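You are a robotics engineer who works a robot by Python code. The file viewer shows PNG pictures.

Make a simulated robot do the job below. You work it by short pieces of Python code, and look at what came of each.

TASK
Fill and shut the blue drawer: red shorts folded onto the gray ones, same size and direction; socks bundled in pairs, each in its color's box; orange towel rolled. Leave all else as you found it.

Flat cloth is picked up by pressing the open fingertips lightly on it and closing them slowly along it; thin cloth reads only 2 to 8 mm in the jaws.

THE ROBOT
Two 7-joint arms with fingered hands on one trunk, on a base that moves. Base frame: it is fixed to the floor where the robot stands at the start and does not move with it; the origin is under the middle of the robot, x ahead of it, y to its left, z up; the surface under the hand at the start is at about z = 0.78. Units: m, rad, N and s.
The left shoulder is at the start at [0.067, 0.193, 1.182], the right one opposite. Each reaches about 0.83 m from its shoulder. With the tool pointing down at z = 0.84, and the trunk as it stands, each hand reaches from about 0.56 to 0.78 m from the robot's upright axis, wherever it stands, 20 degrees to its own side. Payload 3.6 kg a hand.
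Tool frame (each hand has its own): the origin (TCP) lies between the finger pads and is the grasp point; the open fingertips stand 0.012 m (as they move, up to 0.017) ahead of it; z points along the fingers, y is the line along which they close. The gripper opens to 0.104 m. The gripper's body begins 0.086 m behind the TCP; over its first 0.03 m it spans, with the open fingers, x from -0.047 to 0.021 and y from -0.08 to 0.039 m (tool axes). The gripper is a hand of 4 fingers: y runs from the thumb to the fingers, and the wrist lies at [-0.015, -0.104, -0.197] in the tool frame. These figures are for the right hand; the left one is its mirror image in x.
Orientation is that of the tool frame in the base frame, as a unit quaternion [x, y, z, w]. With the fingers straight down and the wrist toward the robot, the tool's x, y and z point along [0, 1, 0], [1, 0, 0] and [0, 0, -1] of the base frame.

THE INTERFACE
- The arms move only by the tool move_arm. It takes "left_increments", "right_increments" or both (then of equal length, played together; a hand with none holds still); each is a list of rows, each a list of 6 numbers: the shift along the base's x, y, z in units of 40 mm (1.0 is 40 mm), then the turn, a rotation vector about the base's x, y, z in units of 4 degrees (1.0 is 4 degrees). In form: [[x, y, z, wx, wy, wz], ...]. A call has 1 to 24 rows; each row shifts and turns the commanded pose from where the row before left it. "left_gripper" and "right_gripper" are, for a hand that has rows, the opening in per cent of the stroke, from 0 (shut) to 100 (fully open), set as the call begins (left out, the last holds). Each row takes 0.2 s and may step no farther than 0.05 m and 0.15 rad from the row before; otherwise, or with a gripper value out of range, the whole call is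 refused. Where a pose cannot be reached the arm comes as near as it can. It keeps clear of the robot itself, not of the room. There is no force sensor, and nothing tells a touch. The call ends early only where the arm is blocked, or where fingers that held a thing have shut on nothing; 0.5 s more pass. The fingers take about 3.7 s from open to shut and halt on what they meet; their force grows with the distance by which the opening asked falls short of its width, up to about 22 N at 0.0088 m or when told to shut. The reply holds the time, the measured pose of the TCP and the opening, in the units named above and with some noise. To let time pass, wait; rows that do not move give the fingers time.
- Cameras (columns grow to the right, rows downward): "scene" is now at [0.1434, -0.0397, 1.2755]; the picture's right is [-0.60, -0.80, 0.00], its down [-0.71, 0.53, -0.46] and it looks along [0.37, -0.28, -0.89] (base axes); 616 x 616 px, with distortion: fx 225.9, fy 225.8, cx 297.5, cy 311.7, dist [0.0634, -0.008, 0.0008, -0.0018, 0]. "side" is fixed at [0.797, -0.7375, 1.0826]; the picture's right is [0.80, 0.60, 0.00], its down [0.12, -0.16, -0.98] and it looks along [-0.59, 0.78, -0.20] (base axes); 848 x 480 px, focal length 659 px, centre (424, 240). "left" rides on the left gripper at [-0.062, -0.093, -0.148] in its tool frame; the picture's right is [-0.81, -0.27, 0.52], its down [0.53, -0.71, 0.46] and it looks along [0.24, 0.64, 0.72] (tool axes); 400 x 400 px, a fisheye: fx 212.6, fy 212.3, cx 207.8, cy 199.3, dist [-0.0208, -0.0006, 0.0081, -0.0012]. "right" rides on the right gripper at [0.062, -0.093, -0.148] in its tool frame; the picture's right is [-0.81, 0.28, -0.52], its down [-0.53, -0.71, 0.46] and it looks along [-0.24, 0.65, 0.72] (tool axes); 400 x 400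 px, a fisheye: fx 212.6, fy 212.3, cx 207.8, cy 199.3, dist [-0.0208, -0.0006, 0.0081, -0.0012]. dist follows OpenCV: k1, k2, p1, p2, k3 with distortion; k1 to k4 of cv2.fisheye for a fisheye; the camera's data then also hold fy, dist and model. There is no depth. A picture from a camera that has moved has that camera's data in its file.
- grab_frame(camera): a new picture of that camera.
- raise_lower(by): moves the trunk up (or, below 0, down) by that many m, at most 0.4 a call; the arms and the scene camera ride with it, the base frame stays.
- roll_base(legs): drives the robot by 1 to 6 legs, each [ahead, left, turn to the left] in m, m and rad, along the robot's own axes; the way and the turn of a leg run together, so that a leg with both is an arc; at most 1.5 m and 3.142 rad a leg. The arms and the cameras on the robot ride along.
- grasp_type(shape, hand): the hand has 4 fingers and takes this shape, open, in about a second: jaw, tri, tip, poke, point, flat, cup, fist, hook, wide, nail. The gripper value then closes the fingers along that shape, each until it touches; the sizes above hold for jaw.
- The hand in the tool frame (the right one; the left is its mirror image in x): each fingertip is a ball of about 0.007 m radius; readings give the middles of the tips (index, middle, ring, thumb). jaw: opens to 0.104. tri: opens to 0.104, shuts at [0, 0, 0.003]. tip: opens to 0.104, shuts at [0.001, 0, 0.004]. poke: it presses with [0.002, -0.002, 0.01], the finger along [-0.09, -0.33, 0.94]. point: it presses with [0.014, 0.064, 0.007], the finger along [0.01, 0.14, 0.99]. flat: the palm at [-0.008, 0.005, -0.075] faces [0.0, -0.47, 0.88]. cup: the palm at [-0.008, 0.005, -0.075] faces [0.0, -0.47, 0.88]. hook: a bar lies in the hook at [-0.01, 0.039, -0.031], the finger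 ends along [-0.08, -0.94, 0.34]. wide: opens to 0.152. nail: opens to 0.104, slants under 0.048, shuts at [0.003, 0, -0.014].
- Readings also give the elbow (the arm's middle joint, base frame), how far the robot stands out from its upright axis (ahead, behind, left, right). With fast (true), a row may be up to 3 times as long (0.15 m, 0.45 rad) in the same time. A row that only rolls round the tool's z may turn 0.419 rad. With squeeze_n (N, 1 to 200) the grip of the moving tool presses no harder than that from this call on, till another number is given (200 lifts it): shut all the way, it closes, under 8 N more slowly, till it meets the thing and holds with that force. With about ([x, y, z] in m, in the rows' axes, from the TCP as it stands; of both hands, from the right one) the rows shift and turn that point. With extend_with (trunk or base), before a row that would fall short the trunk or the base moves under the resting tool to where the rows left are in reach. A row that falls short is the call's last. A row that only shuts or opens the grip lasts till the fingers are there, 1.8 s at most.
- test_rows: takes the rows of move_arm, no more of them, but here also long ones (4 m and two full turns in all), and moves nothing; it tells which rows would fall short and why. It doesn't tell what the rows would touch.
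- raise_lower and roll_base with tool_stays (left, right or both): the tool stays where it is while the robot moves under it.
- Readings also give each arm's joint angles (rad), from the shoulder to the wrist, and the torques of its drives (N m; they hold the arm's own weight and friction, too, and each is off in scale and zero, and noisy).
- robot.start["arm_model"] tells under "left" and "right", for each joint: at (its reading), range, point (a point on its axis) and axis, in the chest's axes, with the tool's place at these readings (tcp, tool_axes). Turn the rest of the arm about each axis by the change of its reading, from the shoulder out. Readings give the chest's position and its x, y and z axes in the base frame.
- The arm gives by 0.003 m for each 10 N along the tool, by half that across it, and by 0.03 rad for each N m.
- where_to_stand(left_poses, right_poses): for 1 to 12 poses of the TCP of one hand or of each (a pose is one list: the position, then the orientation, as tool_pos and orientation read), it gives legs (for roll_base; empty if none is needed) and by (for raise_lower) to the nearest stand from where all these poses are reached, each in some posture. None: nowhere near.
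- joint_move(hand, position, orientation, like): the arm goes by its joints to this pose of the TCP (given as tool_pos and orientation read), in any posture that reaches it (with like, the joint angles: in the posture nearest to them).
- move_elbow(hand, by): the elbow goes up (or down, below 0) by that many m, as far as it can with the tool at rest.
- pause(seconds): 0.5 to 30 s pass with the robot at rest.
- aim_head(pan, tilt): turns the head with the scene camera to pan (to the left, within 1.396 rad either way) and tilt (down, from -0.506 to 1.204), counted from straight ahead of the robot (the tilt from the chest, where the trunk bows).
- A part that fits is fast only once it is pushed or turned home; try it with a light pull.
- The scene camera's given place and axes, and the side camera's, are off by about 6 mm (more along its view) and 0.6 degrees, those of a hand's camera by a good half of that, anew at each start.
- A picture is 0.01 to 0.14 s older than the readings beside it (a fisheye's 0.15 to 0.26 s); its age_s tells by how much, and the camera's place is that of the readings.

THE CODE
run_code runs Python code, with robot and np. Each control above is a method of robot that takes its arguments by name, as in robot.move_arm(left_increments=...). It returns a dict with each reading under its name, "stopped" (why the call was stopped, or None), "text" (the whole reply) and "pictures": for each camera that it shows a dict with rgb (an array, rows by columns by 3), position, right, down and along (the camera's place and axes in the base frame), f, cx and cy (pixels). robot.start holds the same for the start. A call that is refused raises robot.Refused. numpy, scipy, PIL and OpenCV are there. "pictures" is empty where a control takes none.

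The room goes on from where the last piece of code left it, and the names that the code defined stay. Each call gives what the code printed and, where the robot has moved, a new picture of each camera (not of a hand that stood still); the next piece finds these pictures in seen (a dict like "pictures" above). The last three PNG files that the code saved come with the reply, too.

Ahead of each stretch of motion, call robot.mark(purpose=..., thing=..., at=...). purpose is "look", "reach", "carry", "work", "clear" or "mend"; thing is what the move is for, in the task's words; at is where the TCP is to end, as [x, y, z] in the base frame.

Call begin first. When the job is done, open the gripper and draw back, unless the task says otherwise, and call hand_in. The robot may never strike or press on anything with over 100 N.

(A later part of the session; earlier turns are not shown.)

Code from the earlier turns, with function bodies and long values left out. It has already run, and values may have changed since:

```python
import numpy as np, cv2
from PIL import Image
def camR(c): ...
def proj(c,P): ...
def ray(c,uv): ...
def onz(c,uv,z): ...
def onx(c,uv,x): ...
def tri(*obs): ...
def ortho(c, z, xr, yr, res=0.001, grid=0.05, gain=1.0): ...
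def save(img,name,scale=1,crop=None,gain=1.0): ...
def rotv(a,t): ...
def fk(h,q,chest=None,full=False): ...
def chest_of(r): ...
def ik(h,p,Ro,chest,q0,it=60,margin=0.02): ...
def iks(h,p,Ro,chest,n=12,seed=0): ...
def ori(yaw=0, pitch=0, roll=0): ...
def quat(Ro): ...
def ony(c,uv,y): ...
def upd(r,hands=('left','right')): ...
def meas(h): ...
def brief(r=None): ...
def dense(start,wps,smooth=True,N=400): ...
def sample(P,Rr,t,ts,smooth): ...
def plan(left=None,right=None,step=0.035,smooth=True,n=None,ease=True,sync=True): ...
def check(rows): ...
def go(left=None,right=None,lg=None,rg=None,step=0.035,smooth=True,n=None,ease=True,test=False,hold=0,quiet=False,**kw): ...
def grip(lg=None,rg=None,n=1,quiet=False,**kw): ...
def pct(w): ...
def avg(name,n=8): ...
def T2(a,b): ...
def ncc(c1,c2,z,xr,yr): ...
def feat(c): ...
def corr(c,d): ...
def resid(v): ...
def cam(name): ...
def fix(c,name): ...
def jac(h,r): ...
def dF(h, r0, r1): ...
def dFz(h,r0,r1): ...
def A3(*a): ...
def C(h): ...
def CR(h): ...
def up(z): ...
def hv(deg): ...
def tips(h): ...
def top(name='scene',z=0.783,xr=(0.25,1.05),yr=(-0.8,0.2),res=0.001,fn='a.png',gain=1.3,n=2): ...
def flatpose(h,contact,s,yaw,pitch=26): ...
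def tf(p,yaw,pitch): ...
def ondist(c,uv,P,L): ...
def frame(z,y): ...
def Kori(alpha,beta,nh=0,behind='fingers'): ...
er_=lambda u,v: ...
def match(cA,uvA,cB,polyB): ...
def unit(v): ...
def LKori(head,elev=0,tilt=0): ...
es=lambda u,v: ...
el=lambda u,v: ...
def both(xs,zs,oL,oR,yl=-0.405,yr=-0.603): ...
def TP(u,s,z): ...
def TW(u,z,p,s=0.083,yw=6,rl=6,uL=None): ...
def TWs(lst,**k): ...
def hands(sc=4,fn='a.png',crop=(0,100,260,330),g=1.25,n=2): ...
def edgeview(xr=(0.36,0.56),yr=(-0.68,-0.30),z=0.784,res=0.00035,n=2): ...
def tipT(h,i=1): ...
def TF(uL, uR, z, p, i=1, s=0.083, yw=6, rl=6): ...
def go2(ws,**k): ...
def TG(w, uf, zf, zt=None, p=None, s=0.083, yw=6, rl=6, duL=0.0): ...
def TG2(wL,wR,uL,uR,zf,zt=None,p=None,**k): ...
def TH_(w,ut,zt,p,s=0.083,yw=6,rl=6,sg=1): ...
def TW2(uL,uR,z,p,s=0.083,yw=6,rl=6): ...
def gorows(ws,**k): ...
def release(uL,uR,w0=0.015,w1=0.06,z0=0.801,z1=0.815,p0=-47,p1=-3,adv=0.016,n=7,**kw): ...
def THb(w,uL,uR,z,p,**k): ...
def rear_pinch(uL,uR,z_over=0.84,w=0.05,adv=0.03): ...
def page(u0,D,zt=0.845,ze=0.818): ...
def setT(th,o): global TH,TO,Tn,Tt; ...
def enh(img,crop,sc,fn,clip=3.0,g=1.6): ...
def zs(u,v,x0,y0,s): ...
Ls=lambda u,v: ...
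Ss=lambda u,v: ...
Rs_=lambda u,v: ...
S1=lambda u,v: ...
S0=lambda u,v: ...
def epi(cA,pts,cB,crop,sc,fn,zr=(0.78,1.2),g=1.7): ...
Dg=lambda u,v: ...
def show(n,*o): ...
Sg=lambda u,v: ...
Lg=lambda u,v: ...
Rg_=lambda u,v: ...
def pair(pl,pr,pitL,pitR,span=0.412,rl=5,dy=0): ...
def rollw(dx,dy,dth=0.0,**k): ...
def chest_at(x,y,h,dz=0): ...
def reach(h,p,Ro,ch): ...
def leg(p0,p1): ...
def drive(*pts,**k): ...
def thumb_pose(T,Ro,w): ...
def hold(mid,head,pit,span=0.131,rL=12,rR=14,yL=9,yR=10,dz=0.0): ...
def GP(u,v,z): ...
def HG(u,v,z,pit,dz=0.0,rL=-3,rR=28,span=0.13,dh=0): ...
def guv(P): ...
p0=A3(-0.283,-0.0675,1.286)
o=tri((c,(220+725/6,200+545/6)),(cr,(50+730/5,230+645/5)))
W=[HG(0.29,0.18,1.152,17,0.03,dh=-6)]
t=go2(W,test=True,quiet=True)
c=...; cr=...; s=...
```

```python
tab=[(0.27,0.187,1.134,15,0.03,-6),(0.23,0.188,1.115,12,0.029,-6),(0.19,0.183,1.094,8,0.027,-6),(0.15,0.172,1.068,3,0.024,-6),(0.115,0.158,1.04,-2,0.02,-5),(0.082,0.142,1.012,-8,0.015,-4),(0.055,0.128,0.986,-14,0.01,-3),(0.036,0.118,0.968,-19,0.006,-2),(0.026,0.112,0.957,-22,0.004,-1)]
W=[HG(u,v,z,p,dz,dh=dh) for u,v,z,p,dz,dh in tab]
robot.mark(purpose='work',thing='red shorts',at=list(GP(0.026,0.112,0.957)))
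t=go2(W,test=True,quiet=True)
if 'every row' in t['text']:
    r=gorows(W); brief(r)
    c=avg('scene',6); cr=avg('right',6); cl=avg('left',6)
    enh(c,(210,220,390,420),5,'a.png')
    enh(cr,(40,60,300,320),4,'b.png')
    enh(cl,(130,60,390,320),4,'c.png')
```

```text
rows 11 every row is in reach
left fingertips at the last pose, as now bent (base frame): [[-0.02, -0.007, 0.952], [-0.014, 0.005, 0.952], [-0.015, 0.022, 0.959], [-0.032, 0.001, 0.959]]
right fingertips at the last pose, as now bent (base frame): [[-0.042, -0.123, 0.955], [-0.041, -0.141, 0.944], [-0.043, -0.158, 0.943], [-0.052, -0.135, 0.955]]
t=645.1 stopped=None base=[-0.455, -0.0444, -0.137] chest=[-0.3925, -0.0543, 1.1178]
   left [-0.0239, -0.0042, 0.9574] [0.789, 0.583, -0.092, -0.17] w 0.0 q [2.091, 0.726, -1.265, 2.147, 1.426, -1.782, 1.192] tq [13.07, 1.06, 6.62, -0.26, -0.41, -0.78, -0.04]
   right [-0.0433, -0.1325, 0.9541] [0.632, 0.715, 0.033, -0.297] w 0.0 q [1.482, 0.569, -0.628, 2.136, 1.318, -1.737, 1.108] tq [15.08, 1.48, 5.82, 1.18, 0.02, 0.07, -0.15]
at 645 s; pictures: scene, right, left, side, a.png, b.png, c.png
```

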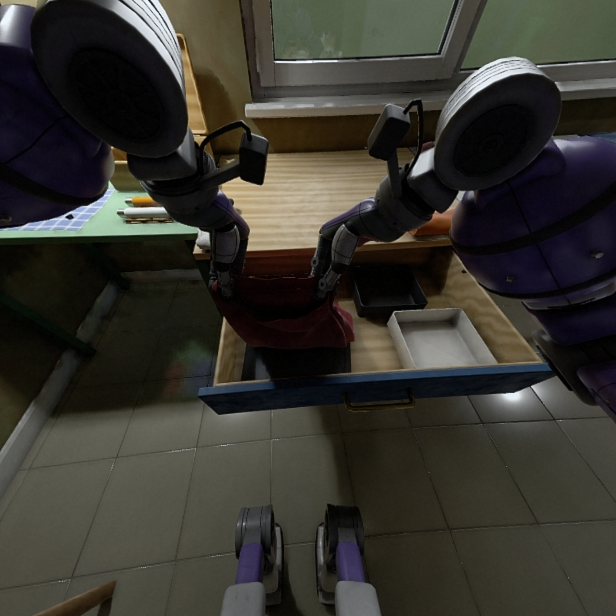

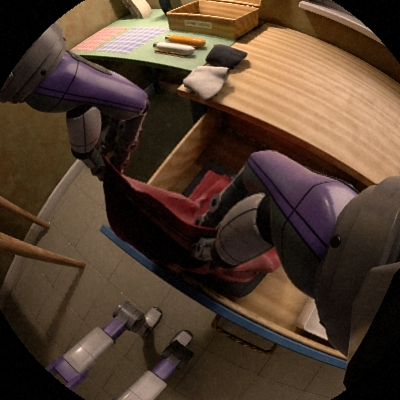

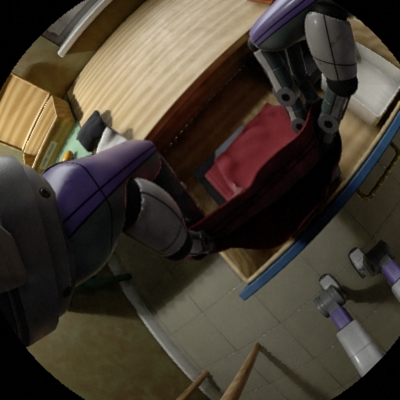

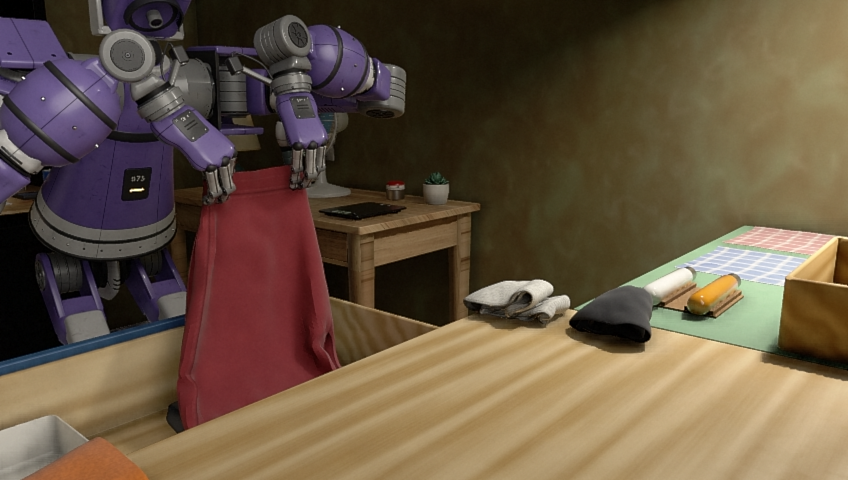

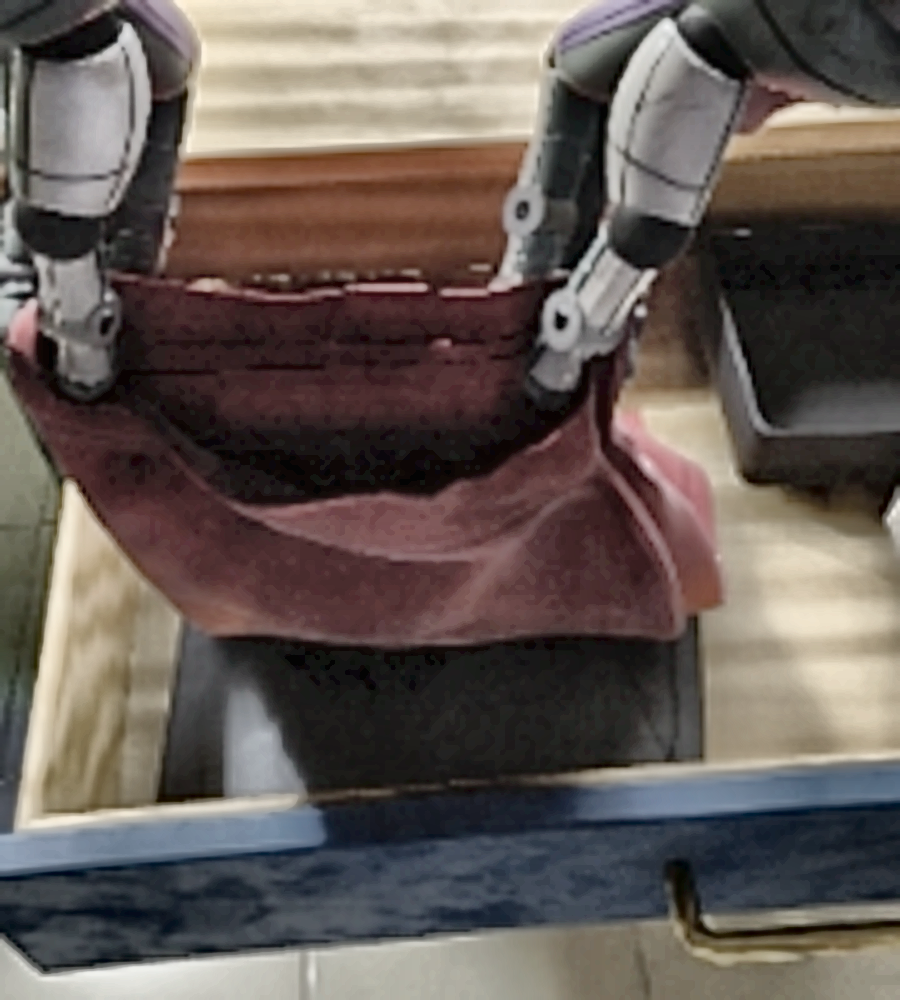

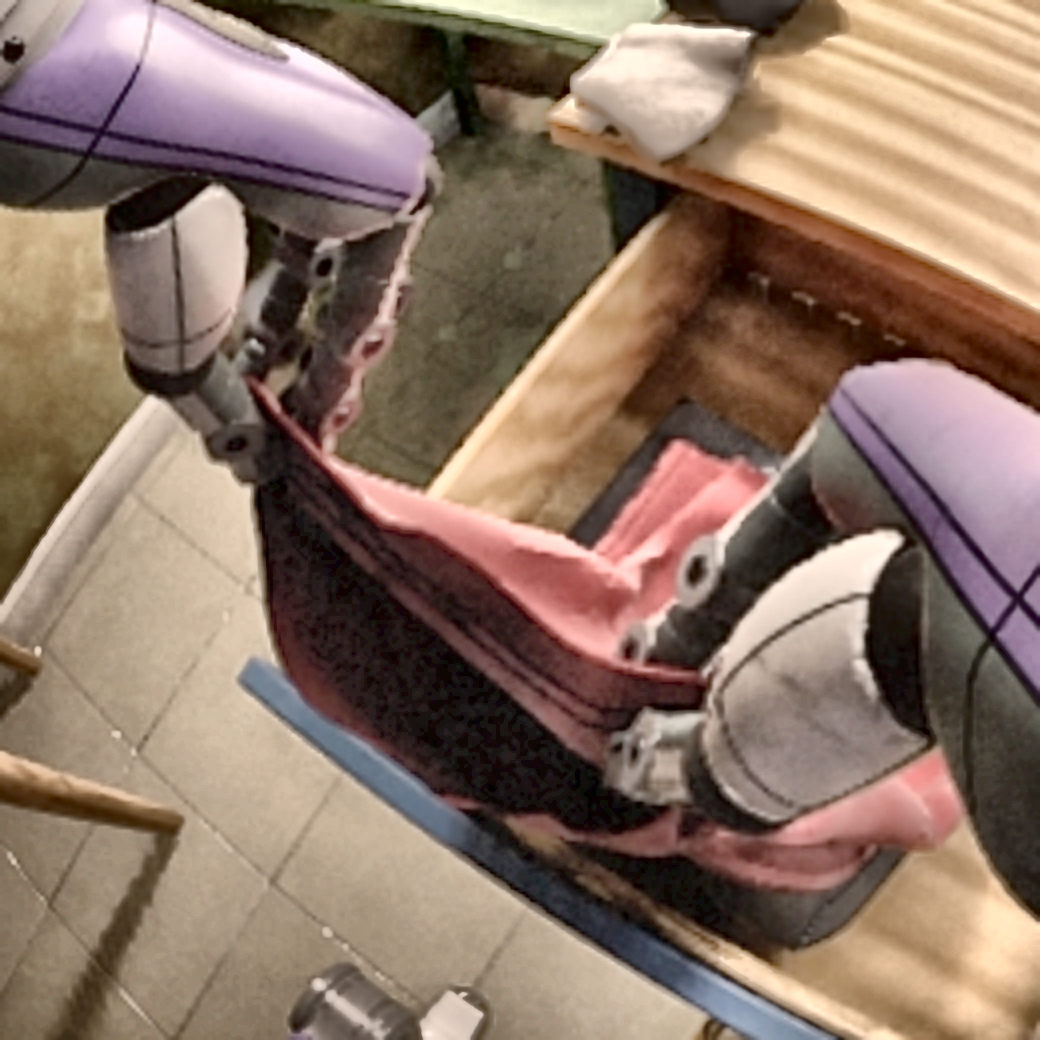

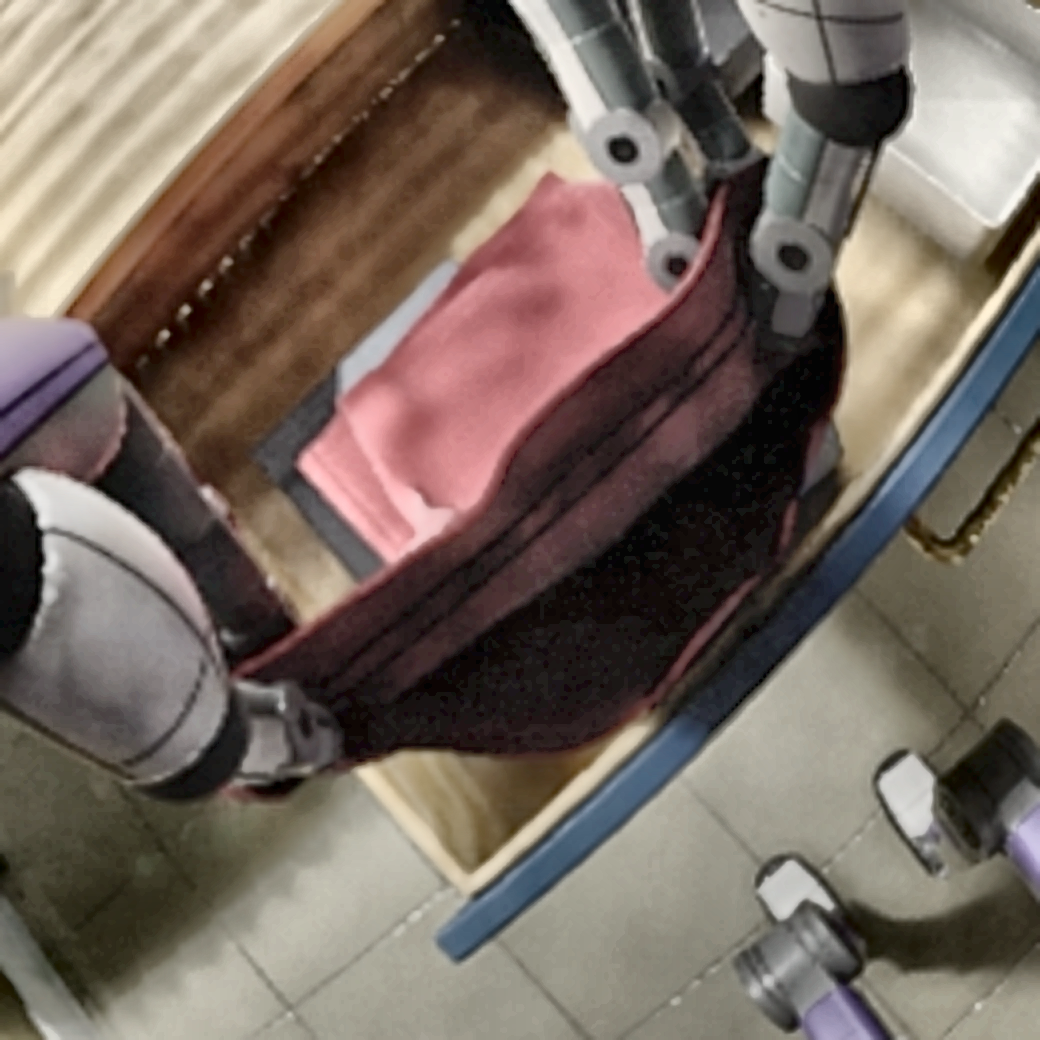

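```python
def gview(cc,z=0.635,fn='a.png',gain=1.6,res=0.0005,xr=(-0.13,0.33),yr=(-0.36,0.1)):
    im=ortho(cc,z,xr,yr,res,grid=0.05,gain=gain).copy()
    P=[(0,0),(0.27,0),(0.267,0.186),(0.22,0.19),(0.188,0.206),(0.19,0.28),(0.175,0.295),(0,0.27),(0,0)]
    pts=[]
    for u,v in P:
        q=GP(u,v,z); pts.append([(yr[1]-q[1])/res,(xr[1]-q[0])/res])
    cv2.polylines(im,[np.int32(pts)],False,(255,255,0),1)
    Image.fromarray(im).save(fn)
gview(cl,0.637,'a.png'); gview(cr,0.637,'b.png')
for nm,uv in [('L low',(130+298/4,60+463/4)),('L up',(130+337/4,60+405/4)),('mid',(130+455/4,60+268/4)),('R',(130+550/4,60+172/4)),('gray FL',(130+255/4,60+455/4)),('gray FR',(130+452/4,60+258/4)),('gray NR',(130+842/4,60+452/4))]:
    print(nm,guv(onz(cl,uv,0.635)))
o=tri((c,(210+678/5,220+636/5)),(cr,(40+830/4,60+885/4))); print(o,guv(o[0]))
o=tri((c,(210+720/5,220+604/5)),(cr,(40+935/4,60+845/4))); print(o,guv(o[0]))
s=avg('side',4); save(s['rgb'],'c.png',scale=3.5,crop=(130,150,400,450),gain=1.2)
```

```text
L low [0.234 0.02  0.635]
L up [0.244 0.065 0.635]
mid [0.255 0.184 0.635]
R [0.259 0.278 0.635]
gray FL [0.261 0.001 0.635]
gray FR [0.262 0.188 0.635]
gray NR [-0.001  0.268  0.635]
(array([-0.0457, -0.2075,  0.76  ]), [0.0011, 0.0011]) [0.032 0.251 0.76 ]
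(array([ 0.002 , -0.2565,  0.6926]), [0.0005, 0.0005]) [0.086 0.294 0.693]
at 645 s; pictures: a.png, b.png, c.png
```

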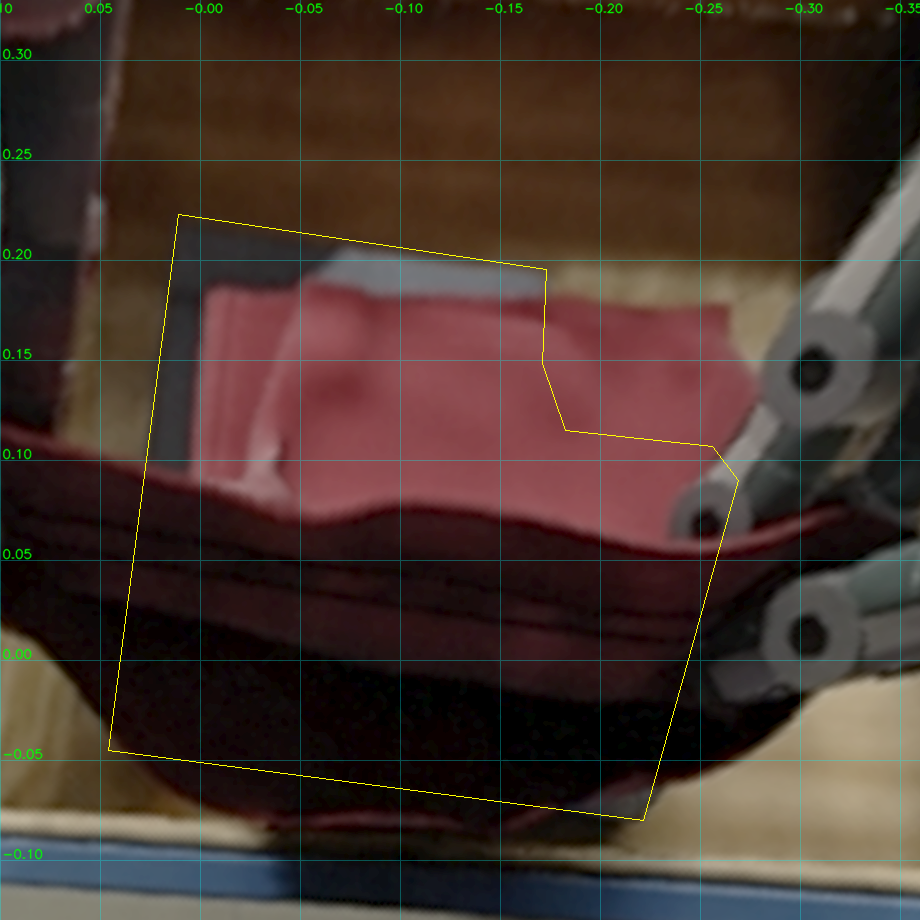

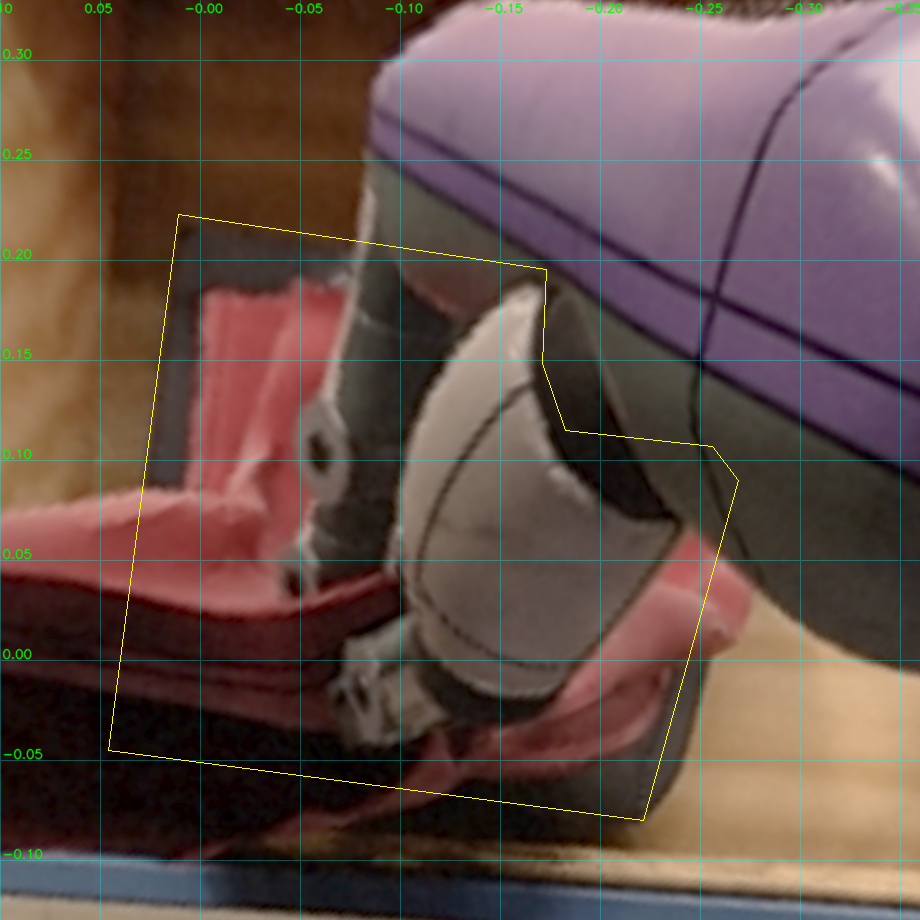

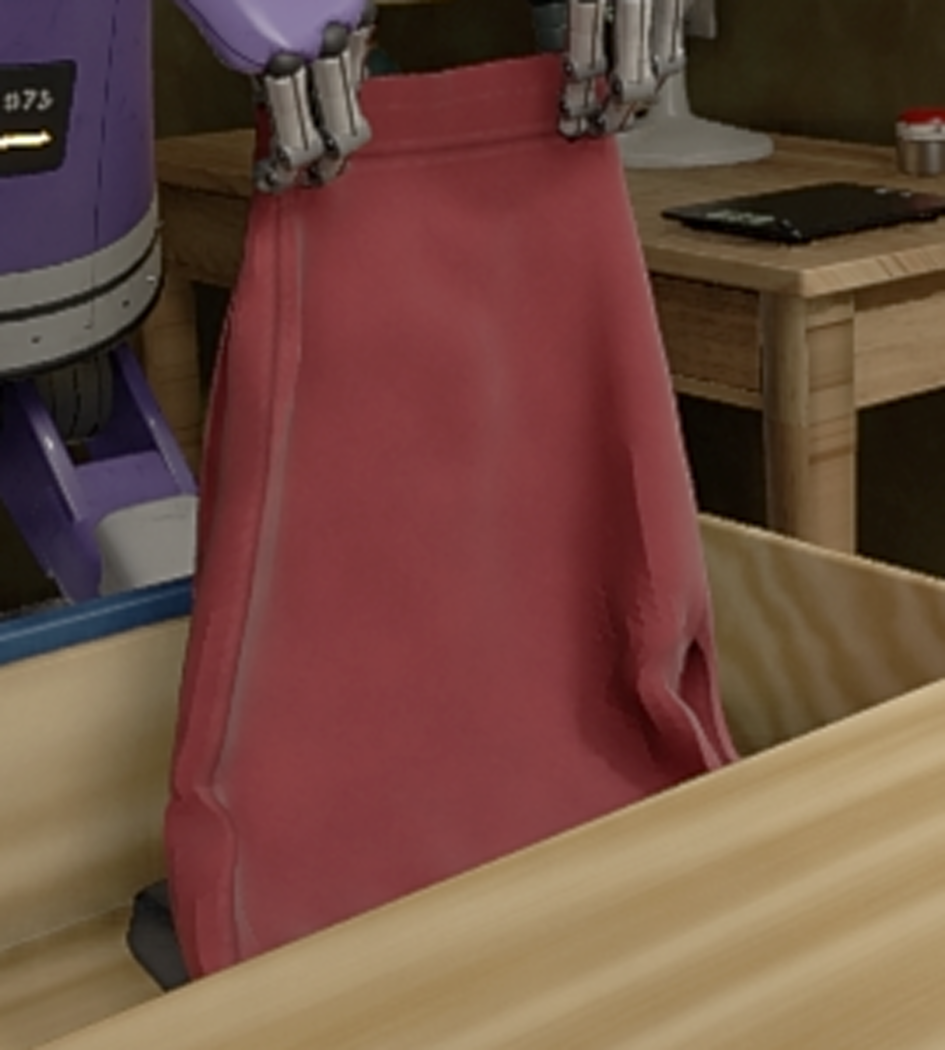

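```python
W=[HG(-0.014,0.108,0.972,-26,-0.004,dh=-3)]
robot.mark(purpose='work',thing='red shorts',at=list(GP(-0.014,0.108,0.972)))
t=go2(W,test=True,quiet=True)
if 'every row' in t['text']:
    r=go2(W,step=0.012,quiet=True); brief(r)
    c=avg('scene',4); cr=avg('right',6); cl=avg('left',6)
    gview(cl,0.637,'a.png'); gview(cr,0.637,'b.png')
else: print(t['text'])
```

```text
rows 2 every row is in reach
left fingertips at the last pose, as now bent (base frame): [[-0.058, 0.002, 0.963], [-0.052, 0.014, 0.963], [-0.051, 0.03, 0.97], [-0.069, 0.01, 0.97]]
right fingertips at the last pose, as now bent (base frame): [[-0.083, -0.113, 0.974], [-0.083, -0.131, 0.963], [-0.085, -0.148, 0.962], [-0.094, -0.125, 0.974]]
t=646.5 stopped=None base=[-0.455, -0.0444, -0.137] chest=[-0.3925, -0.0541, 1.1174]
   left [-0.0607, 0.0044, 0.9687] [0.793, 0.566, -0.11, -0.199] w 0.0 q [2.171, 0.752, -1.299, 2.215, 1.574, -1.782, 1.239] tq [12.08, 1.1, 6.47, -0.44, -0.33, -0.59, -0.05]
   right [-0.0847, -0.1225, 0.9726] [0.634, 0.705, 0.012, -0.318] w 0.0 q [1.593, 0.644, -0.719, 2.243, 1.464, -1.702, 1.293] tq [14.31, 1.66, 6.3, 0.27, 0.16, 0.27, -0.12]
at 647 s; pictures: scene, right, left, side, a.png, b.png
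```

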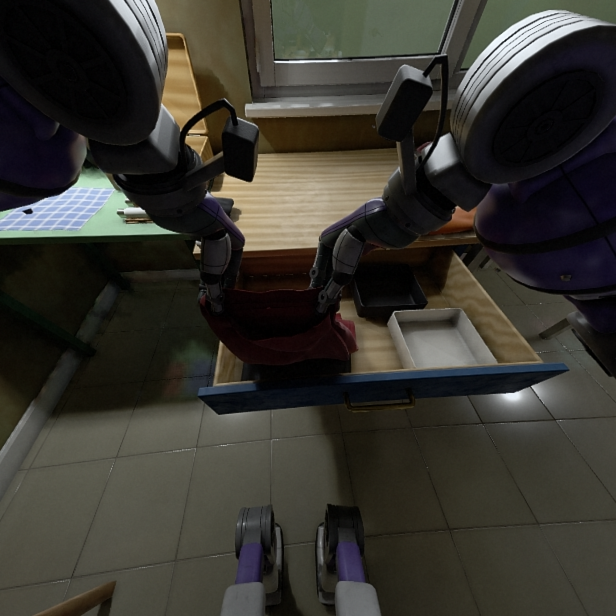

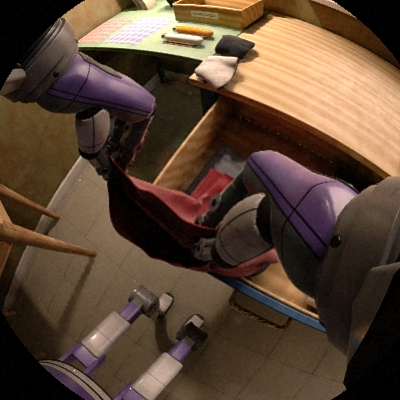

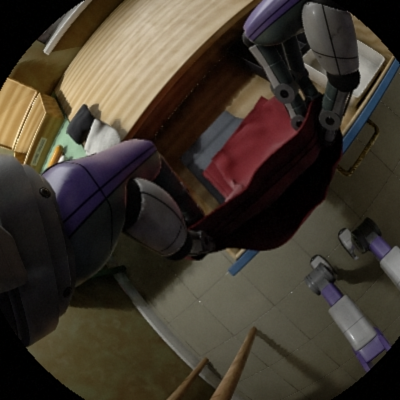

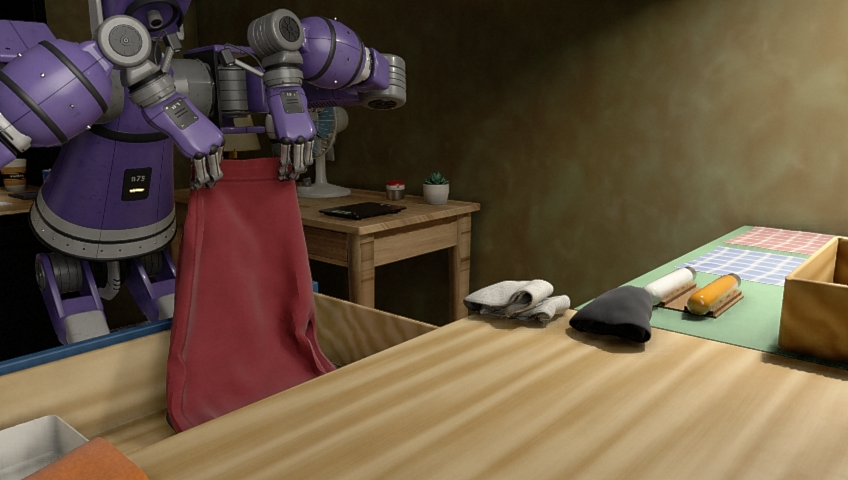

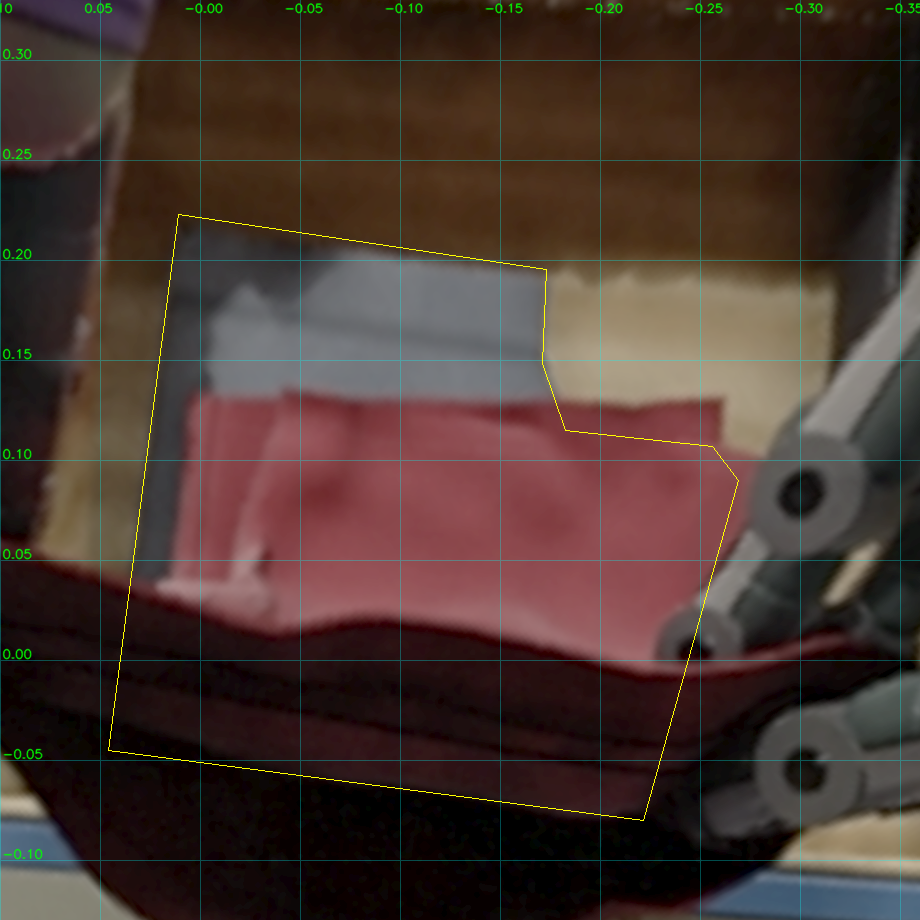

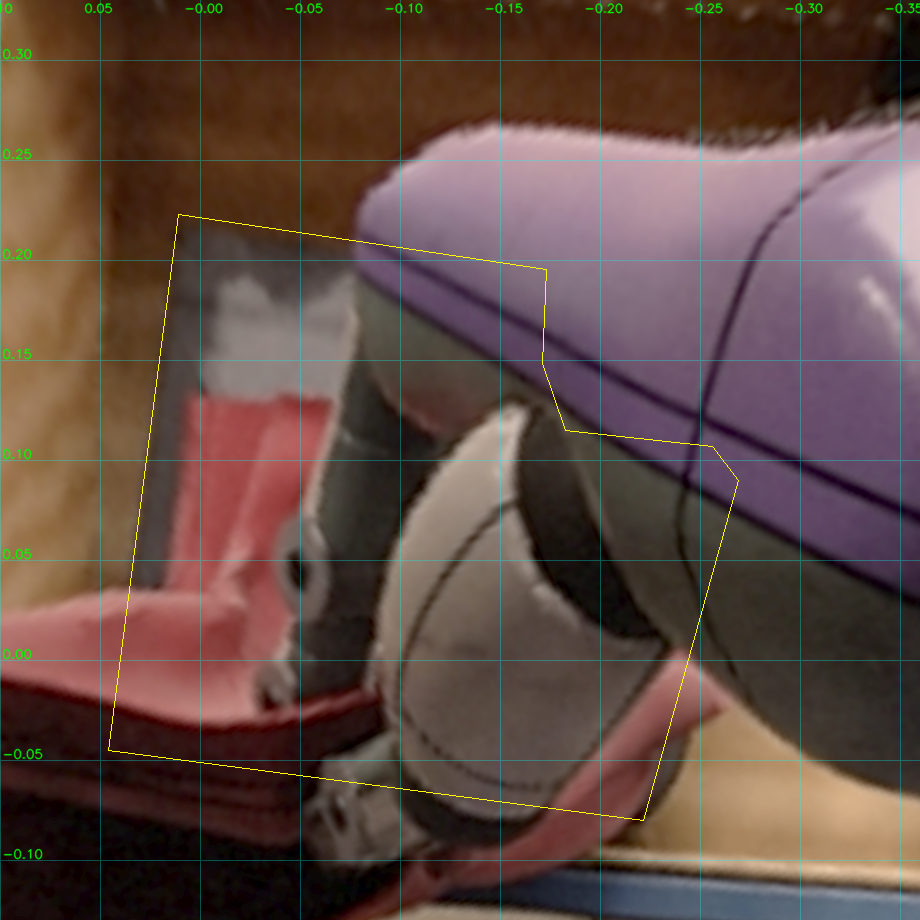

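```python
tab=[(0.0,0.106,0.932,-24,0,-2),(0.035,0.103,0.90,-24,0,-1),(0.09,0.10,0.868,-24,0,0),(0.145,0.098,0.828,-24,0,0),(0.19,0.097,0.783,-23,0,0),(0.22,0.097,0.735,-21,0,0),(0.236,0.097,0.70,-19,0,0)]
W=[HG(u,v,z,p,dz,dh=dh) for u,v,z,p,dz,dh in tab]
robot.mark(purpose='work',thing='red shorts',at=list(GP(0.236,0.097,0.70)))
t=go2(W+[HG(0.247,0.097,0.668,-18)],test=True,quiet=True)
if 'every row' in t['text']:
    r=go2(W,step=0.025,quiet=True); brief(r)
    c=avg('scene',6); cr=avg('right',6); cl=avg('left',6)
    gview(c,0.645,'a.png',gain=2.2); gview(cl,0.645,'b.png'); gview(cr,0.645,'c.png')
else: print(t['text'])
```

```text
rows 12 every row is in reach
left fingertips at the last pose, as now bent (base frame): [[0.2, -0.021, 0.661], [0.205, -0.009, 0.661], [0.204, 0.008, 0.668], [0.188, -0.014, 0.667]]
right fingertips at the last pose, as now bent (base frame): [[0.18, -0.137, 0.668], [0.182, -0.155, 0.657], [0.18, -0.172, 0.656], [0.17, -0.149, 0.667]]
t=651.1 stopped=None base=[-0.455, -0.0444, -0.137] chest=[-0.3926, -0.054, 1.1176]
   left [0.185, -0.0165, 0.6984] [0.788, 0.592, -0.079, -0.149] w 0.0 q [1.754, 0.358, -1.501, 1.002, 1.084, -1.087, 0.581] tq [17.59, 2.33, 5.23, 1.52, -0.8, -0.01, 0.11]
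   right [0.1674, -0.1452, 0.6993] [0.633, 0.719, 0.047, -0.282] w 0.0 q [1.529, 0.154, -0.859, 0.698, 1.201, -1.058, 0.124] tq [20.18, 0.78, 3.35, 3.98, -0.01, 0.37, -0.05]
at 651 s; pictures: scene, right, left, side, a.png, b.png, c.png
```

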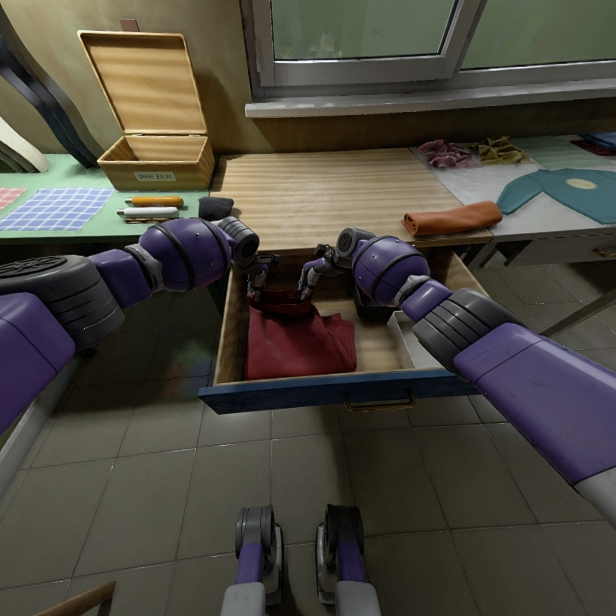

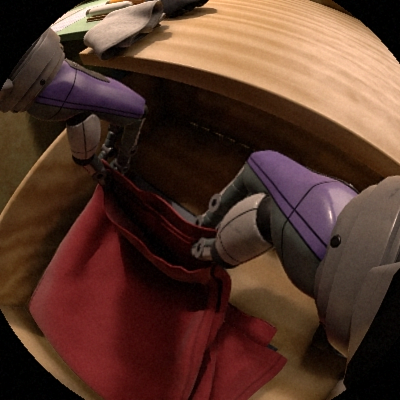

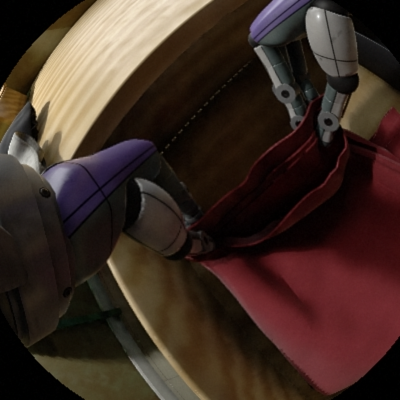

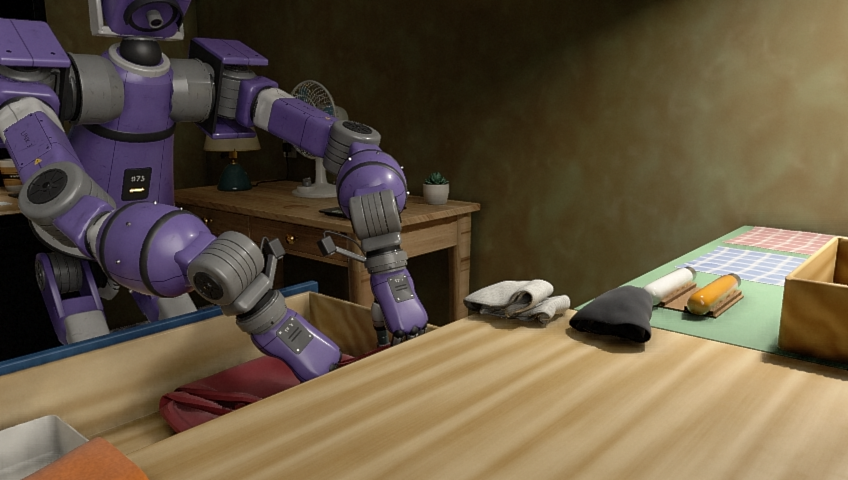

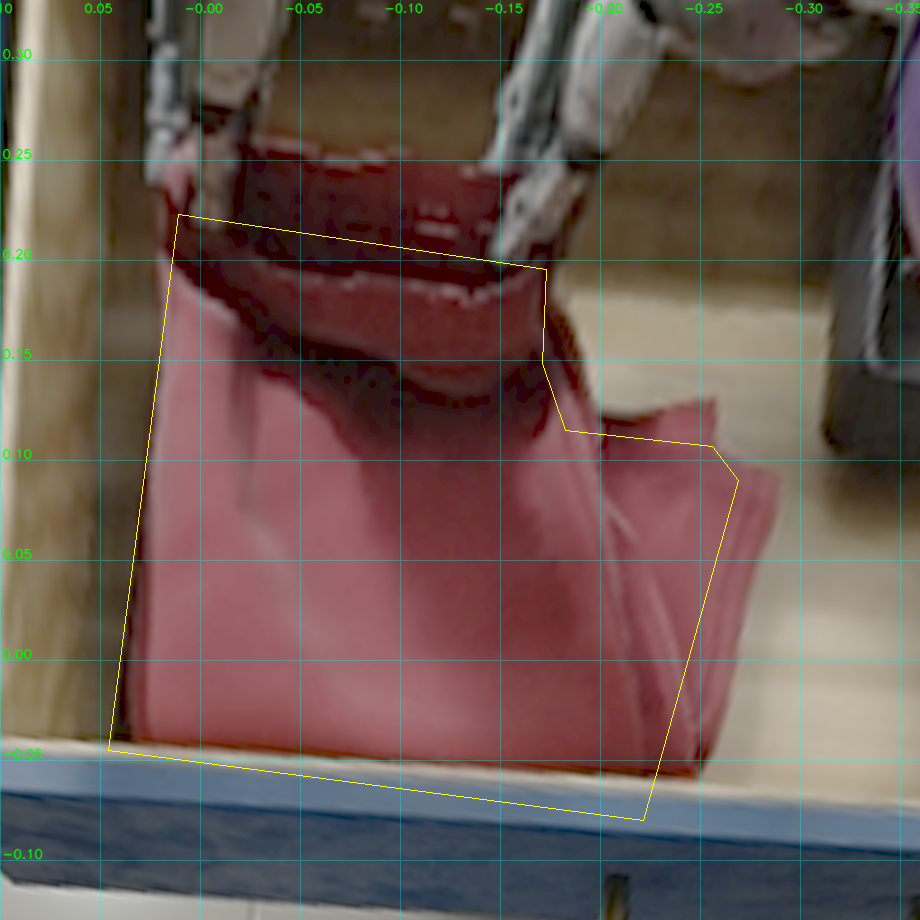

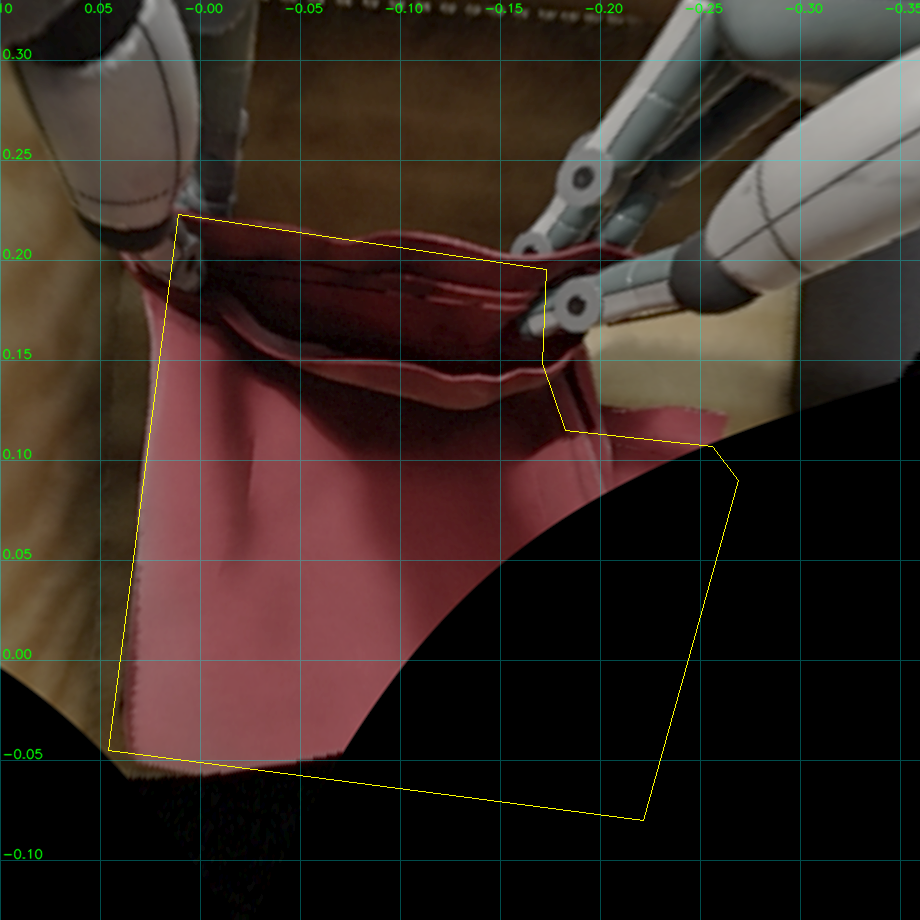

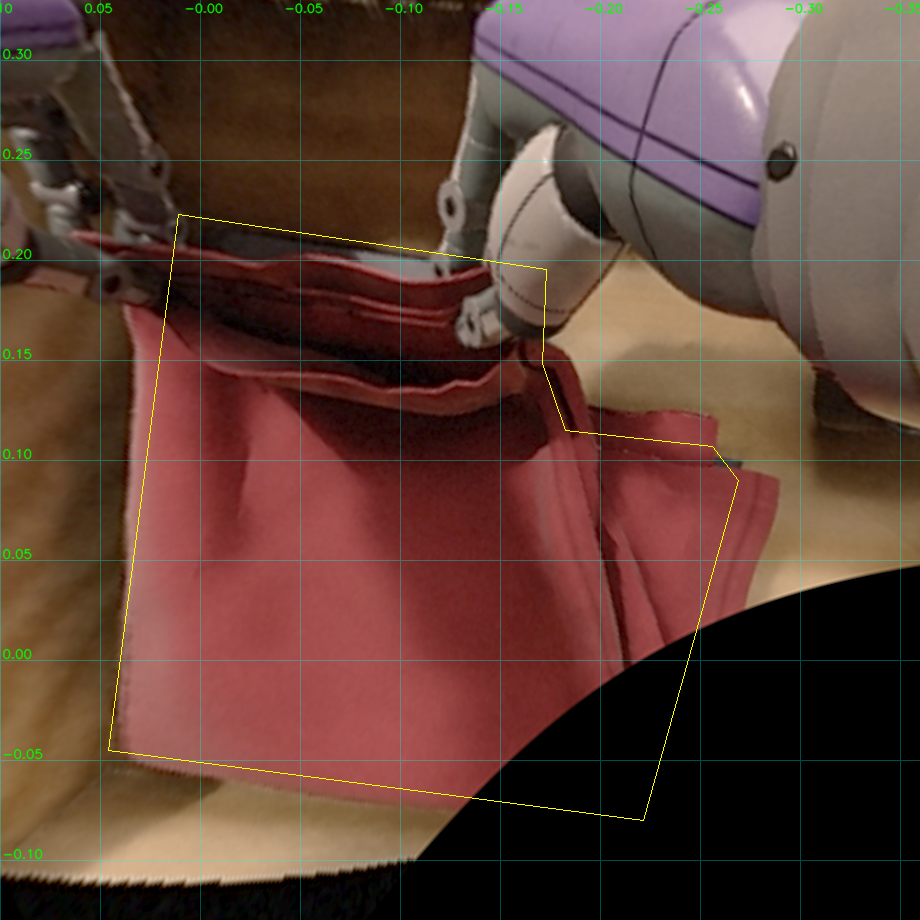

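```python
W1=[HG(0.244,0.097,0.661,-20)]
W2=[HG(0.256,0.097,0.662,-17)]
W3=[HG(0.272,0.097,0.685,-8),HG(0.262,0.10,0.74,0,rR=22),HG(0.20,0.11,0.84,5,rR=15,span=0.18)]
t=go2(W1+W2+W3,test=True,quiet=True)
if 'every row' in t['text']:
    robot.mark(purpose='work',thing='red shorts',at=list(GP(0.244,0.097,0.661)))
    r=go2(W1,step=0.014,quiet=True)
    robot.mark(purpose='clear',thing='red shorts',at=list(GP(0.20,0.11,0.84)))
    r=go2(W2,n=5,lg=pct(0.032),rg=pct(0.032),quiet=True); brief(r)
    r=go2(W3,step=0.025,quiet=True); brief(r)
    c=avg('scene',6); cr=avg('right',6); cl=avg('left',6)
    gview(c,0.645,'a.png',gain=2.2); gview(cl,0.645,'b.png'); gview(cr,0.645,'c.png')
else: print(t['text'])
```

```text
rows 9 right hand would fall short: row 2 (row 2: the arm is stretched; short by 0.013 m and 0.035 rad; another posture of the arm reaches the last pose; with extend_with the robot looks for a place from which the rows are in reach)
left fingertips at the last pose, as now bent (base frame): [[0.157, -0.004, 0.835], [0.162, 0.009, 0.836], [0.159, 0.026, 0.84], [0.144, 0.005, 0.835]]
right fingertips at the last pose, as now bent (base frame): [[0.131, -0.169, 0.838], [0.133, -0.189, 0.832], [0.128, -0.205, 0.834], [0.119, -0.179, 0.836]]
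right hand would fall short: row 2 (row 2: the arm is stretched; short by 0.013 m and 0.035 rad; another posture of the arm reaches the last pose; with extend_with the robot looks for a place from which the rows are in reach)
left fingertips at the last pose, as now bent (base frame): [[0.157, -0.004, 0.835], [0.162, 0.009, 0.836], [0.159, 0.026, 0.84], [0.144, 0.005, 0.835]]
right fingertips at the last pose, as now bent (base frame): [[0.131, -0.169, 0.838], [0.133, -0.189, 0.832], [0.128, -0.205, 0.834], [0.119, -0.179, 0.836]]
at 651 s; pictures: scene, side
```

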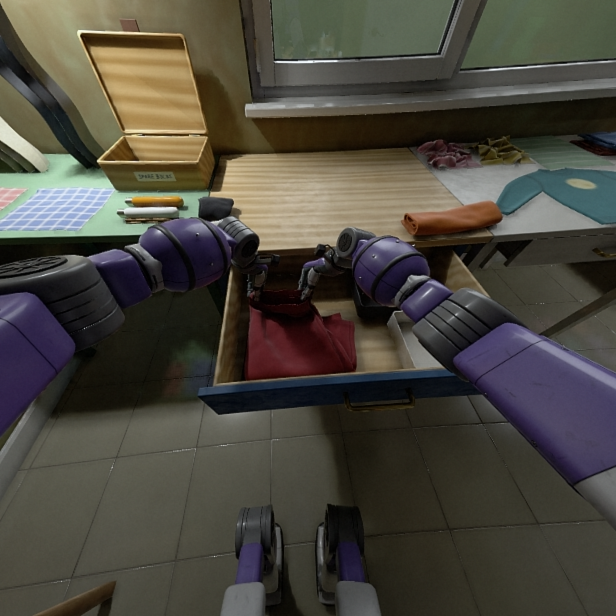

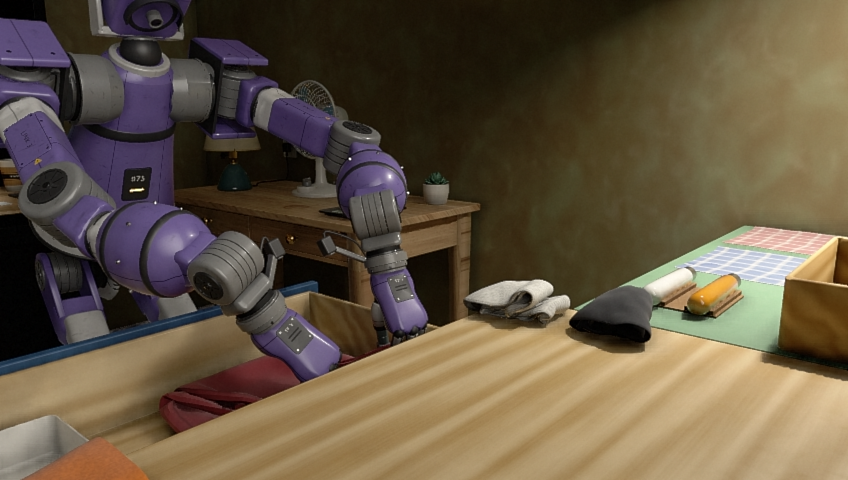

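```python
robot.mark(purpose='work',thing='red shorts',at=list(GP(0.244,0.097,0.661)))
r=rollw(0.12,-0.005,tool_stays='both')
t=go2(W1+W2+W3,test=True,quiet=True)
if 'every row' in t['text']:
    r=go2(W1,step=0.014,quiet=True)
    robot.mark(purpose='clear',thing='red shorts',at=list(GP(0.20,0.11,0.84)))
    r=go2(W2,n=5,lg=pct(0.032),rg=pct(0.032),quiet=True); brief(r)
    r=go2(W3,step=0.025,quiet=True); brief(r)
    c=avg('scene',6); cr=avg('right',6); cl=avg('left',6)
    gview(c,0.645,'a.png',gain=2.2); gview(cl,0.645,'b.png'); gview(cr,0.645,'c.png')
else: print(t['text'])
```

```text
t=654.2 stopped=None base=[-0.3348, -0.0509, -0.137] chest=[-0.2722, -0.0601, 1.118]
   left [0.1864, -0.0175, 0.6984] [0.788, 0.591, -0.079, -0.149] w 0.0 q [1.709, 0.614, -1.592, 1.663, 0.894, -1.213, 1.021] tq [14.65, 2.26, 6.53, 1.55, -0.59, -0.41, 0.02]
   right [0.1684, -0.1461, 0.6987] [0.633, 0.72, 0.047, -0.281] w 0.0 q [1.229, 0.501, -0.913, 1.52, 1.049, -1.098, 0.574] tq [15.29, 1.57, 6.28, 3.48, 0.03, 0.33, -0.17]
rows 8 every row is in reach
left fingertips at the last pose, as now bent (base frame): [[0.156, -0.004, 0.837], [0.161, 0.008, 0.838], [0.158, 0.026, 0.842], [0.143, 0.004, 0.837]]
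right fingertips at the last pose, as now bent (base frame): [[0.13, -0.169, 0.839], [0.132, -0.189, 0.833], [0.128, -0.205, 0.834], [0.119, -0.179, 0.836]]
t=657.2 stopped=None base=[-0.3348, -0.0508, -0.137] chest=[-0.2722, -0.0597, 1.118]
   left [0.2041, -0.0193, 0.6623] [0.79, 0.594, -0.069, -0.134] w 0.0336 q [1.644, 0.569, -1.593, 1.532, 0.826, -1.114, 0.995] tq [15.19, 0.51, 6.64, 3.12, -0.34, 0.09, 0.18]
   right [0.1875, -0.1478, 0.6615] [0.637, 0.719, 0.057, -0.273] w 0.0326 q [1.216, 0.435, -0.913, 1.347, 1.047, -0.997, 0.463] tq [15.3, 1.11, 5.12, 4.48, 0.22, 0.54, -0.02]
t=659.7 stopped=None base=[-0.3348, -0.0508, -0.137] chest=[-0.2722, -0.0598, 1.1186]
   left [0.1508, -0.0003, 0.8405] [0.801, 0.597, 0.047, 0.019] w 0.0336 q [1.772, 0.908, -1.484, 2.332, 0.555, -1.412, 1.302] tq [11.87, 1.24, 6.6, 2.42, -0.67, 0.07, 0.17]
   right [0.1269, -0.1789, 0.8401] [0.69, 0.711, 0.122, -0.067] w 0.0326 q [1.154, 0.723, -0.791, 2.278, 0.562, -1.37, 1.021] tq [12.12, 1.84, 5.59, 3.02, -0.27, 0.6, -0.06]
at 660 s; pictures: scene, right, left, side, a.png, b.png, c.png
```

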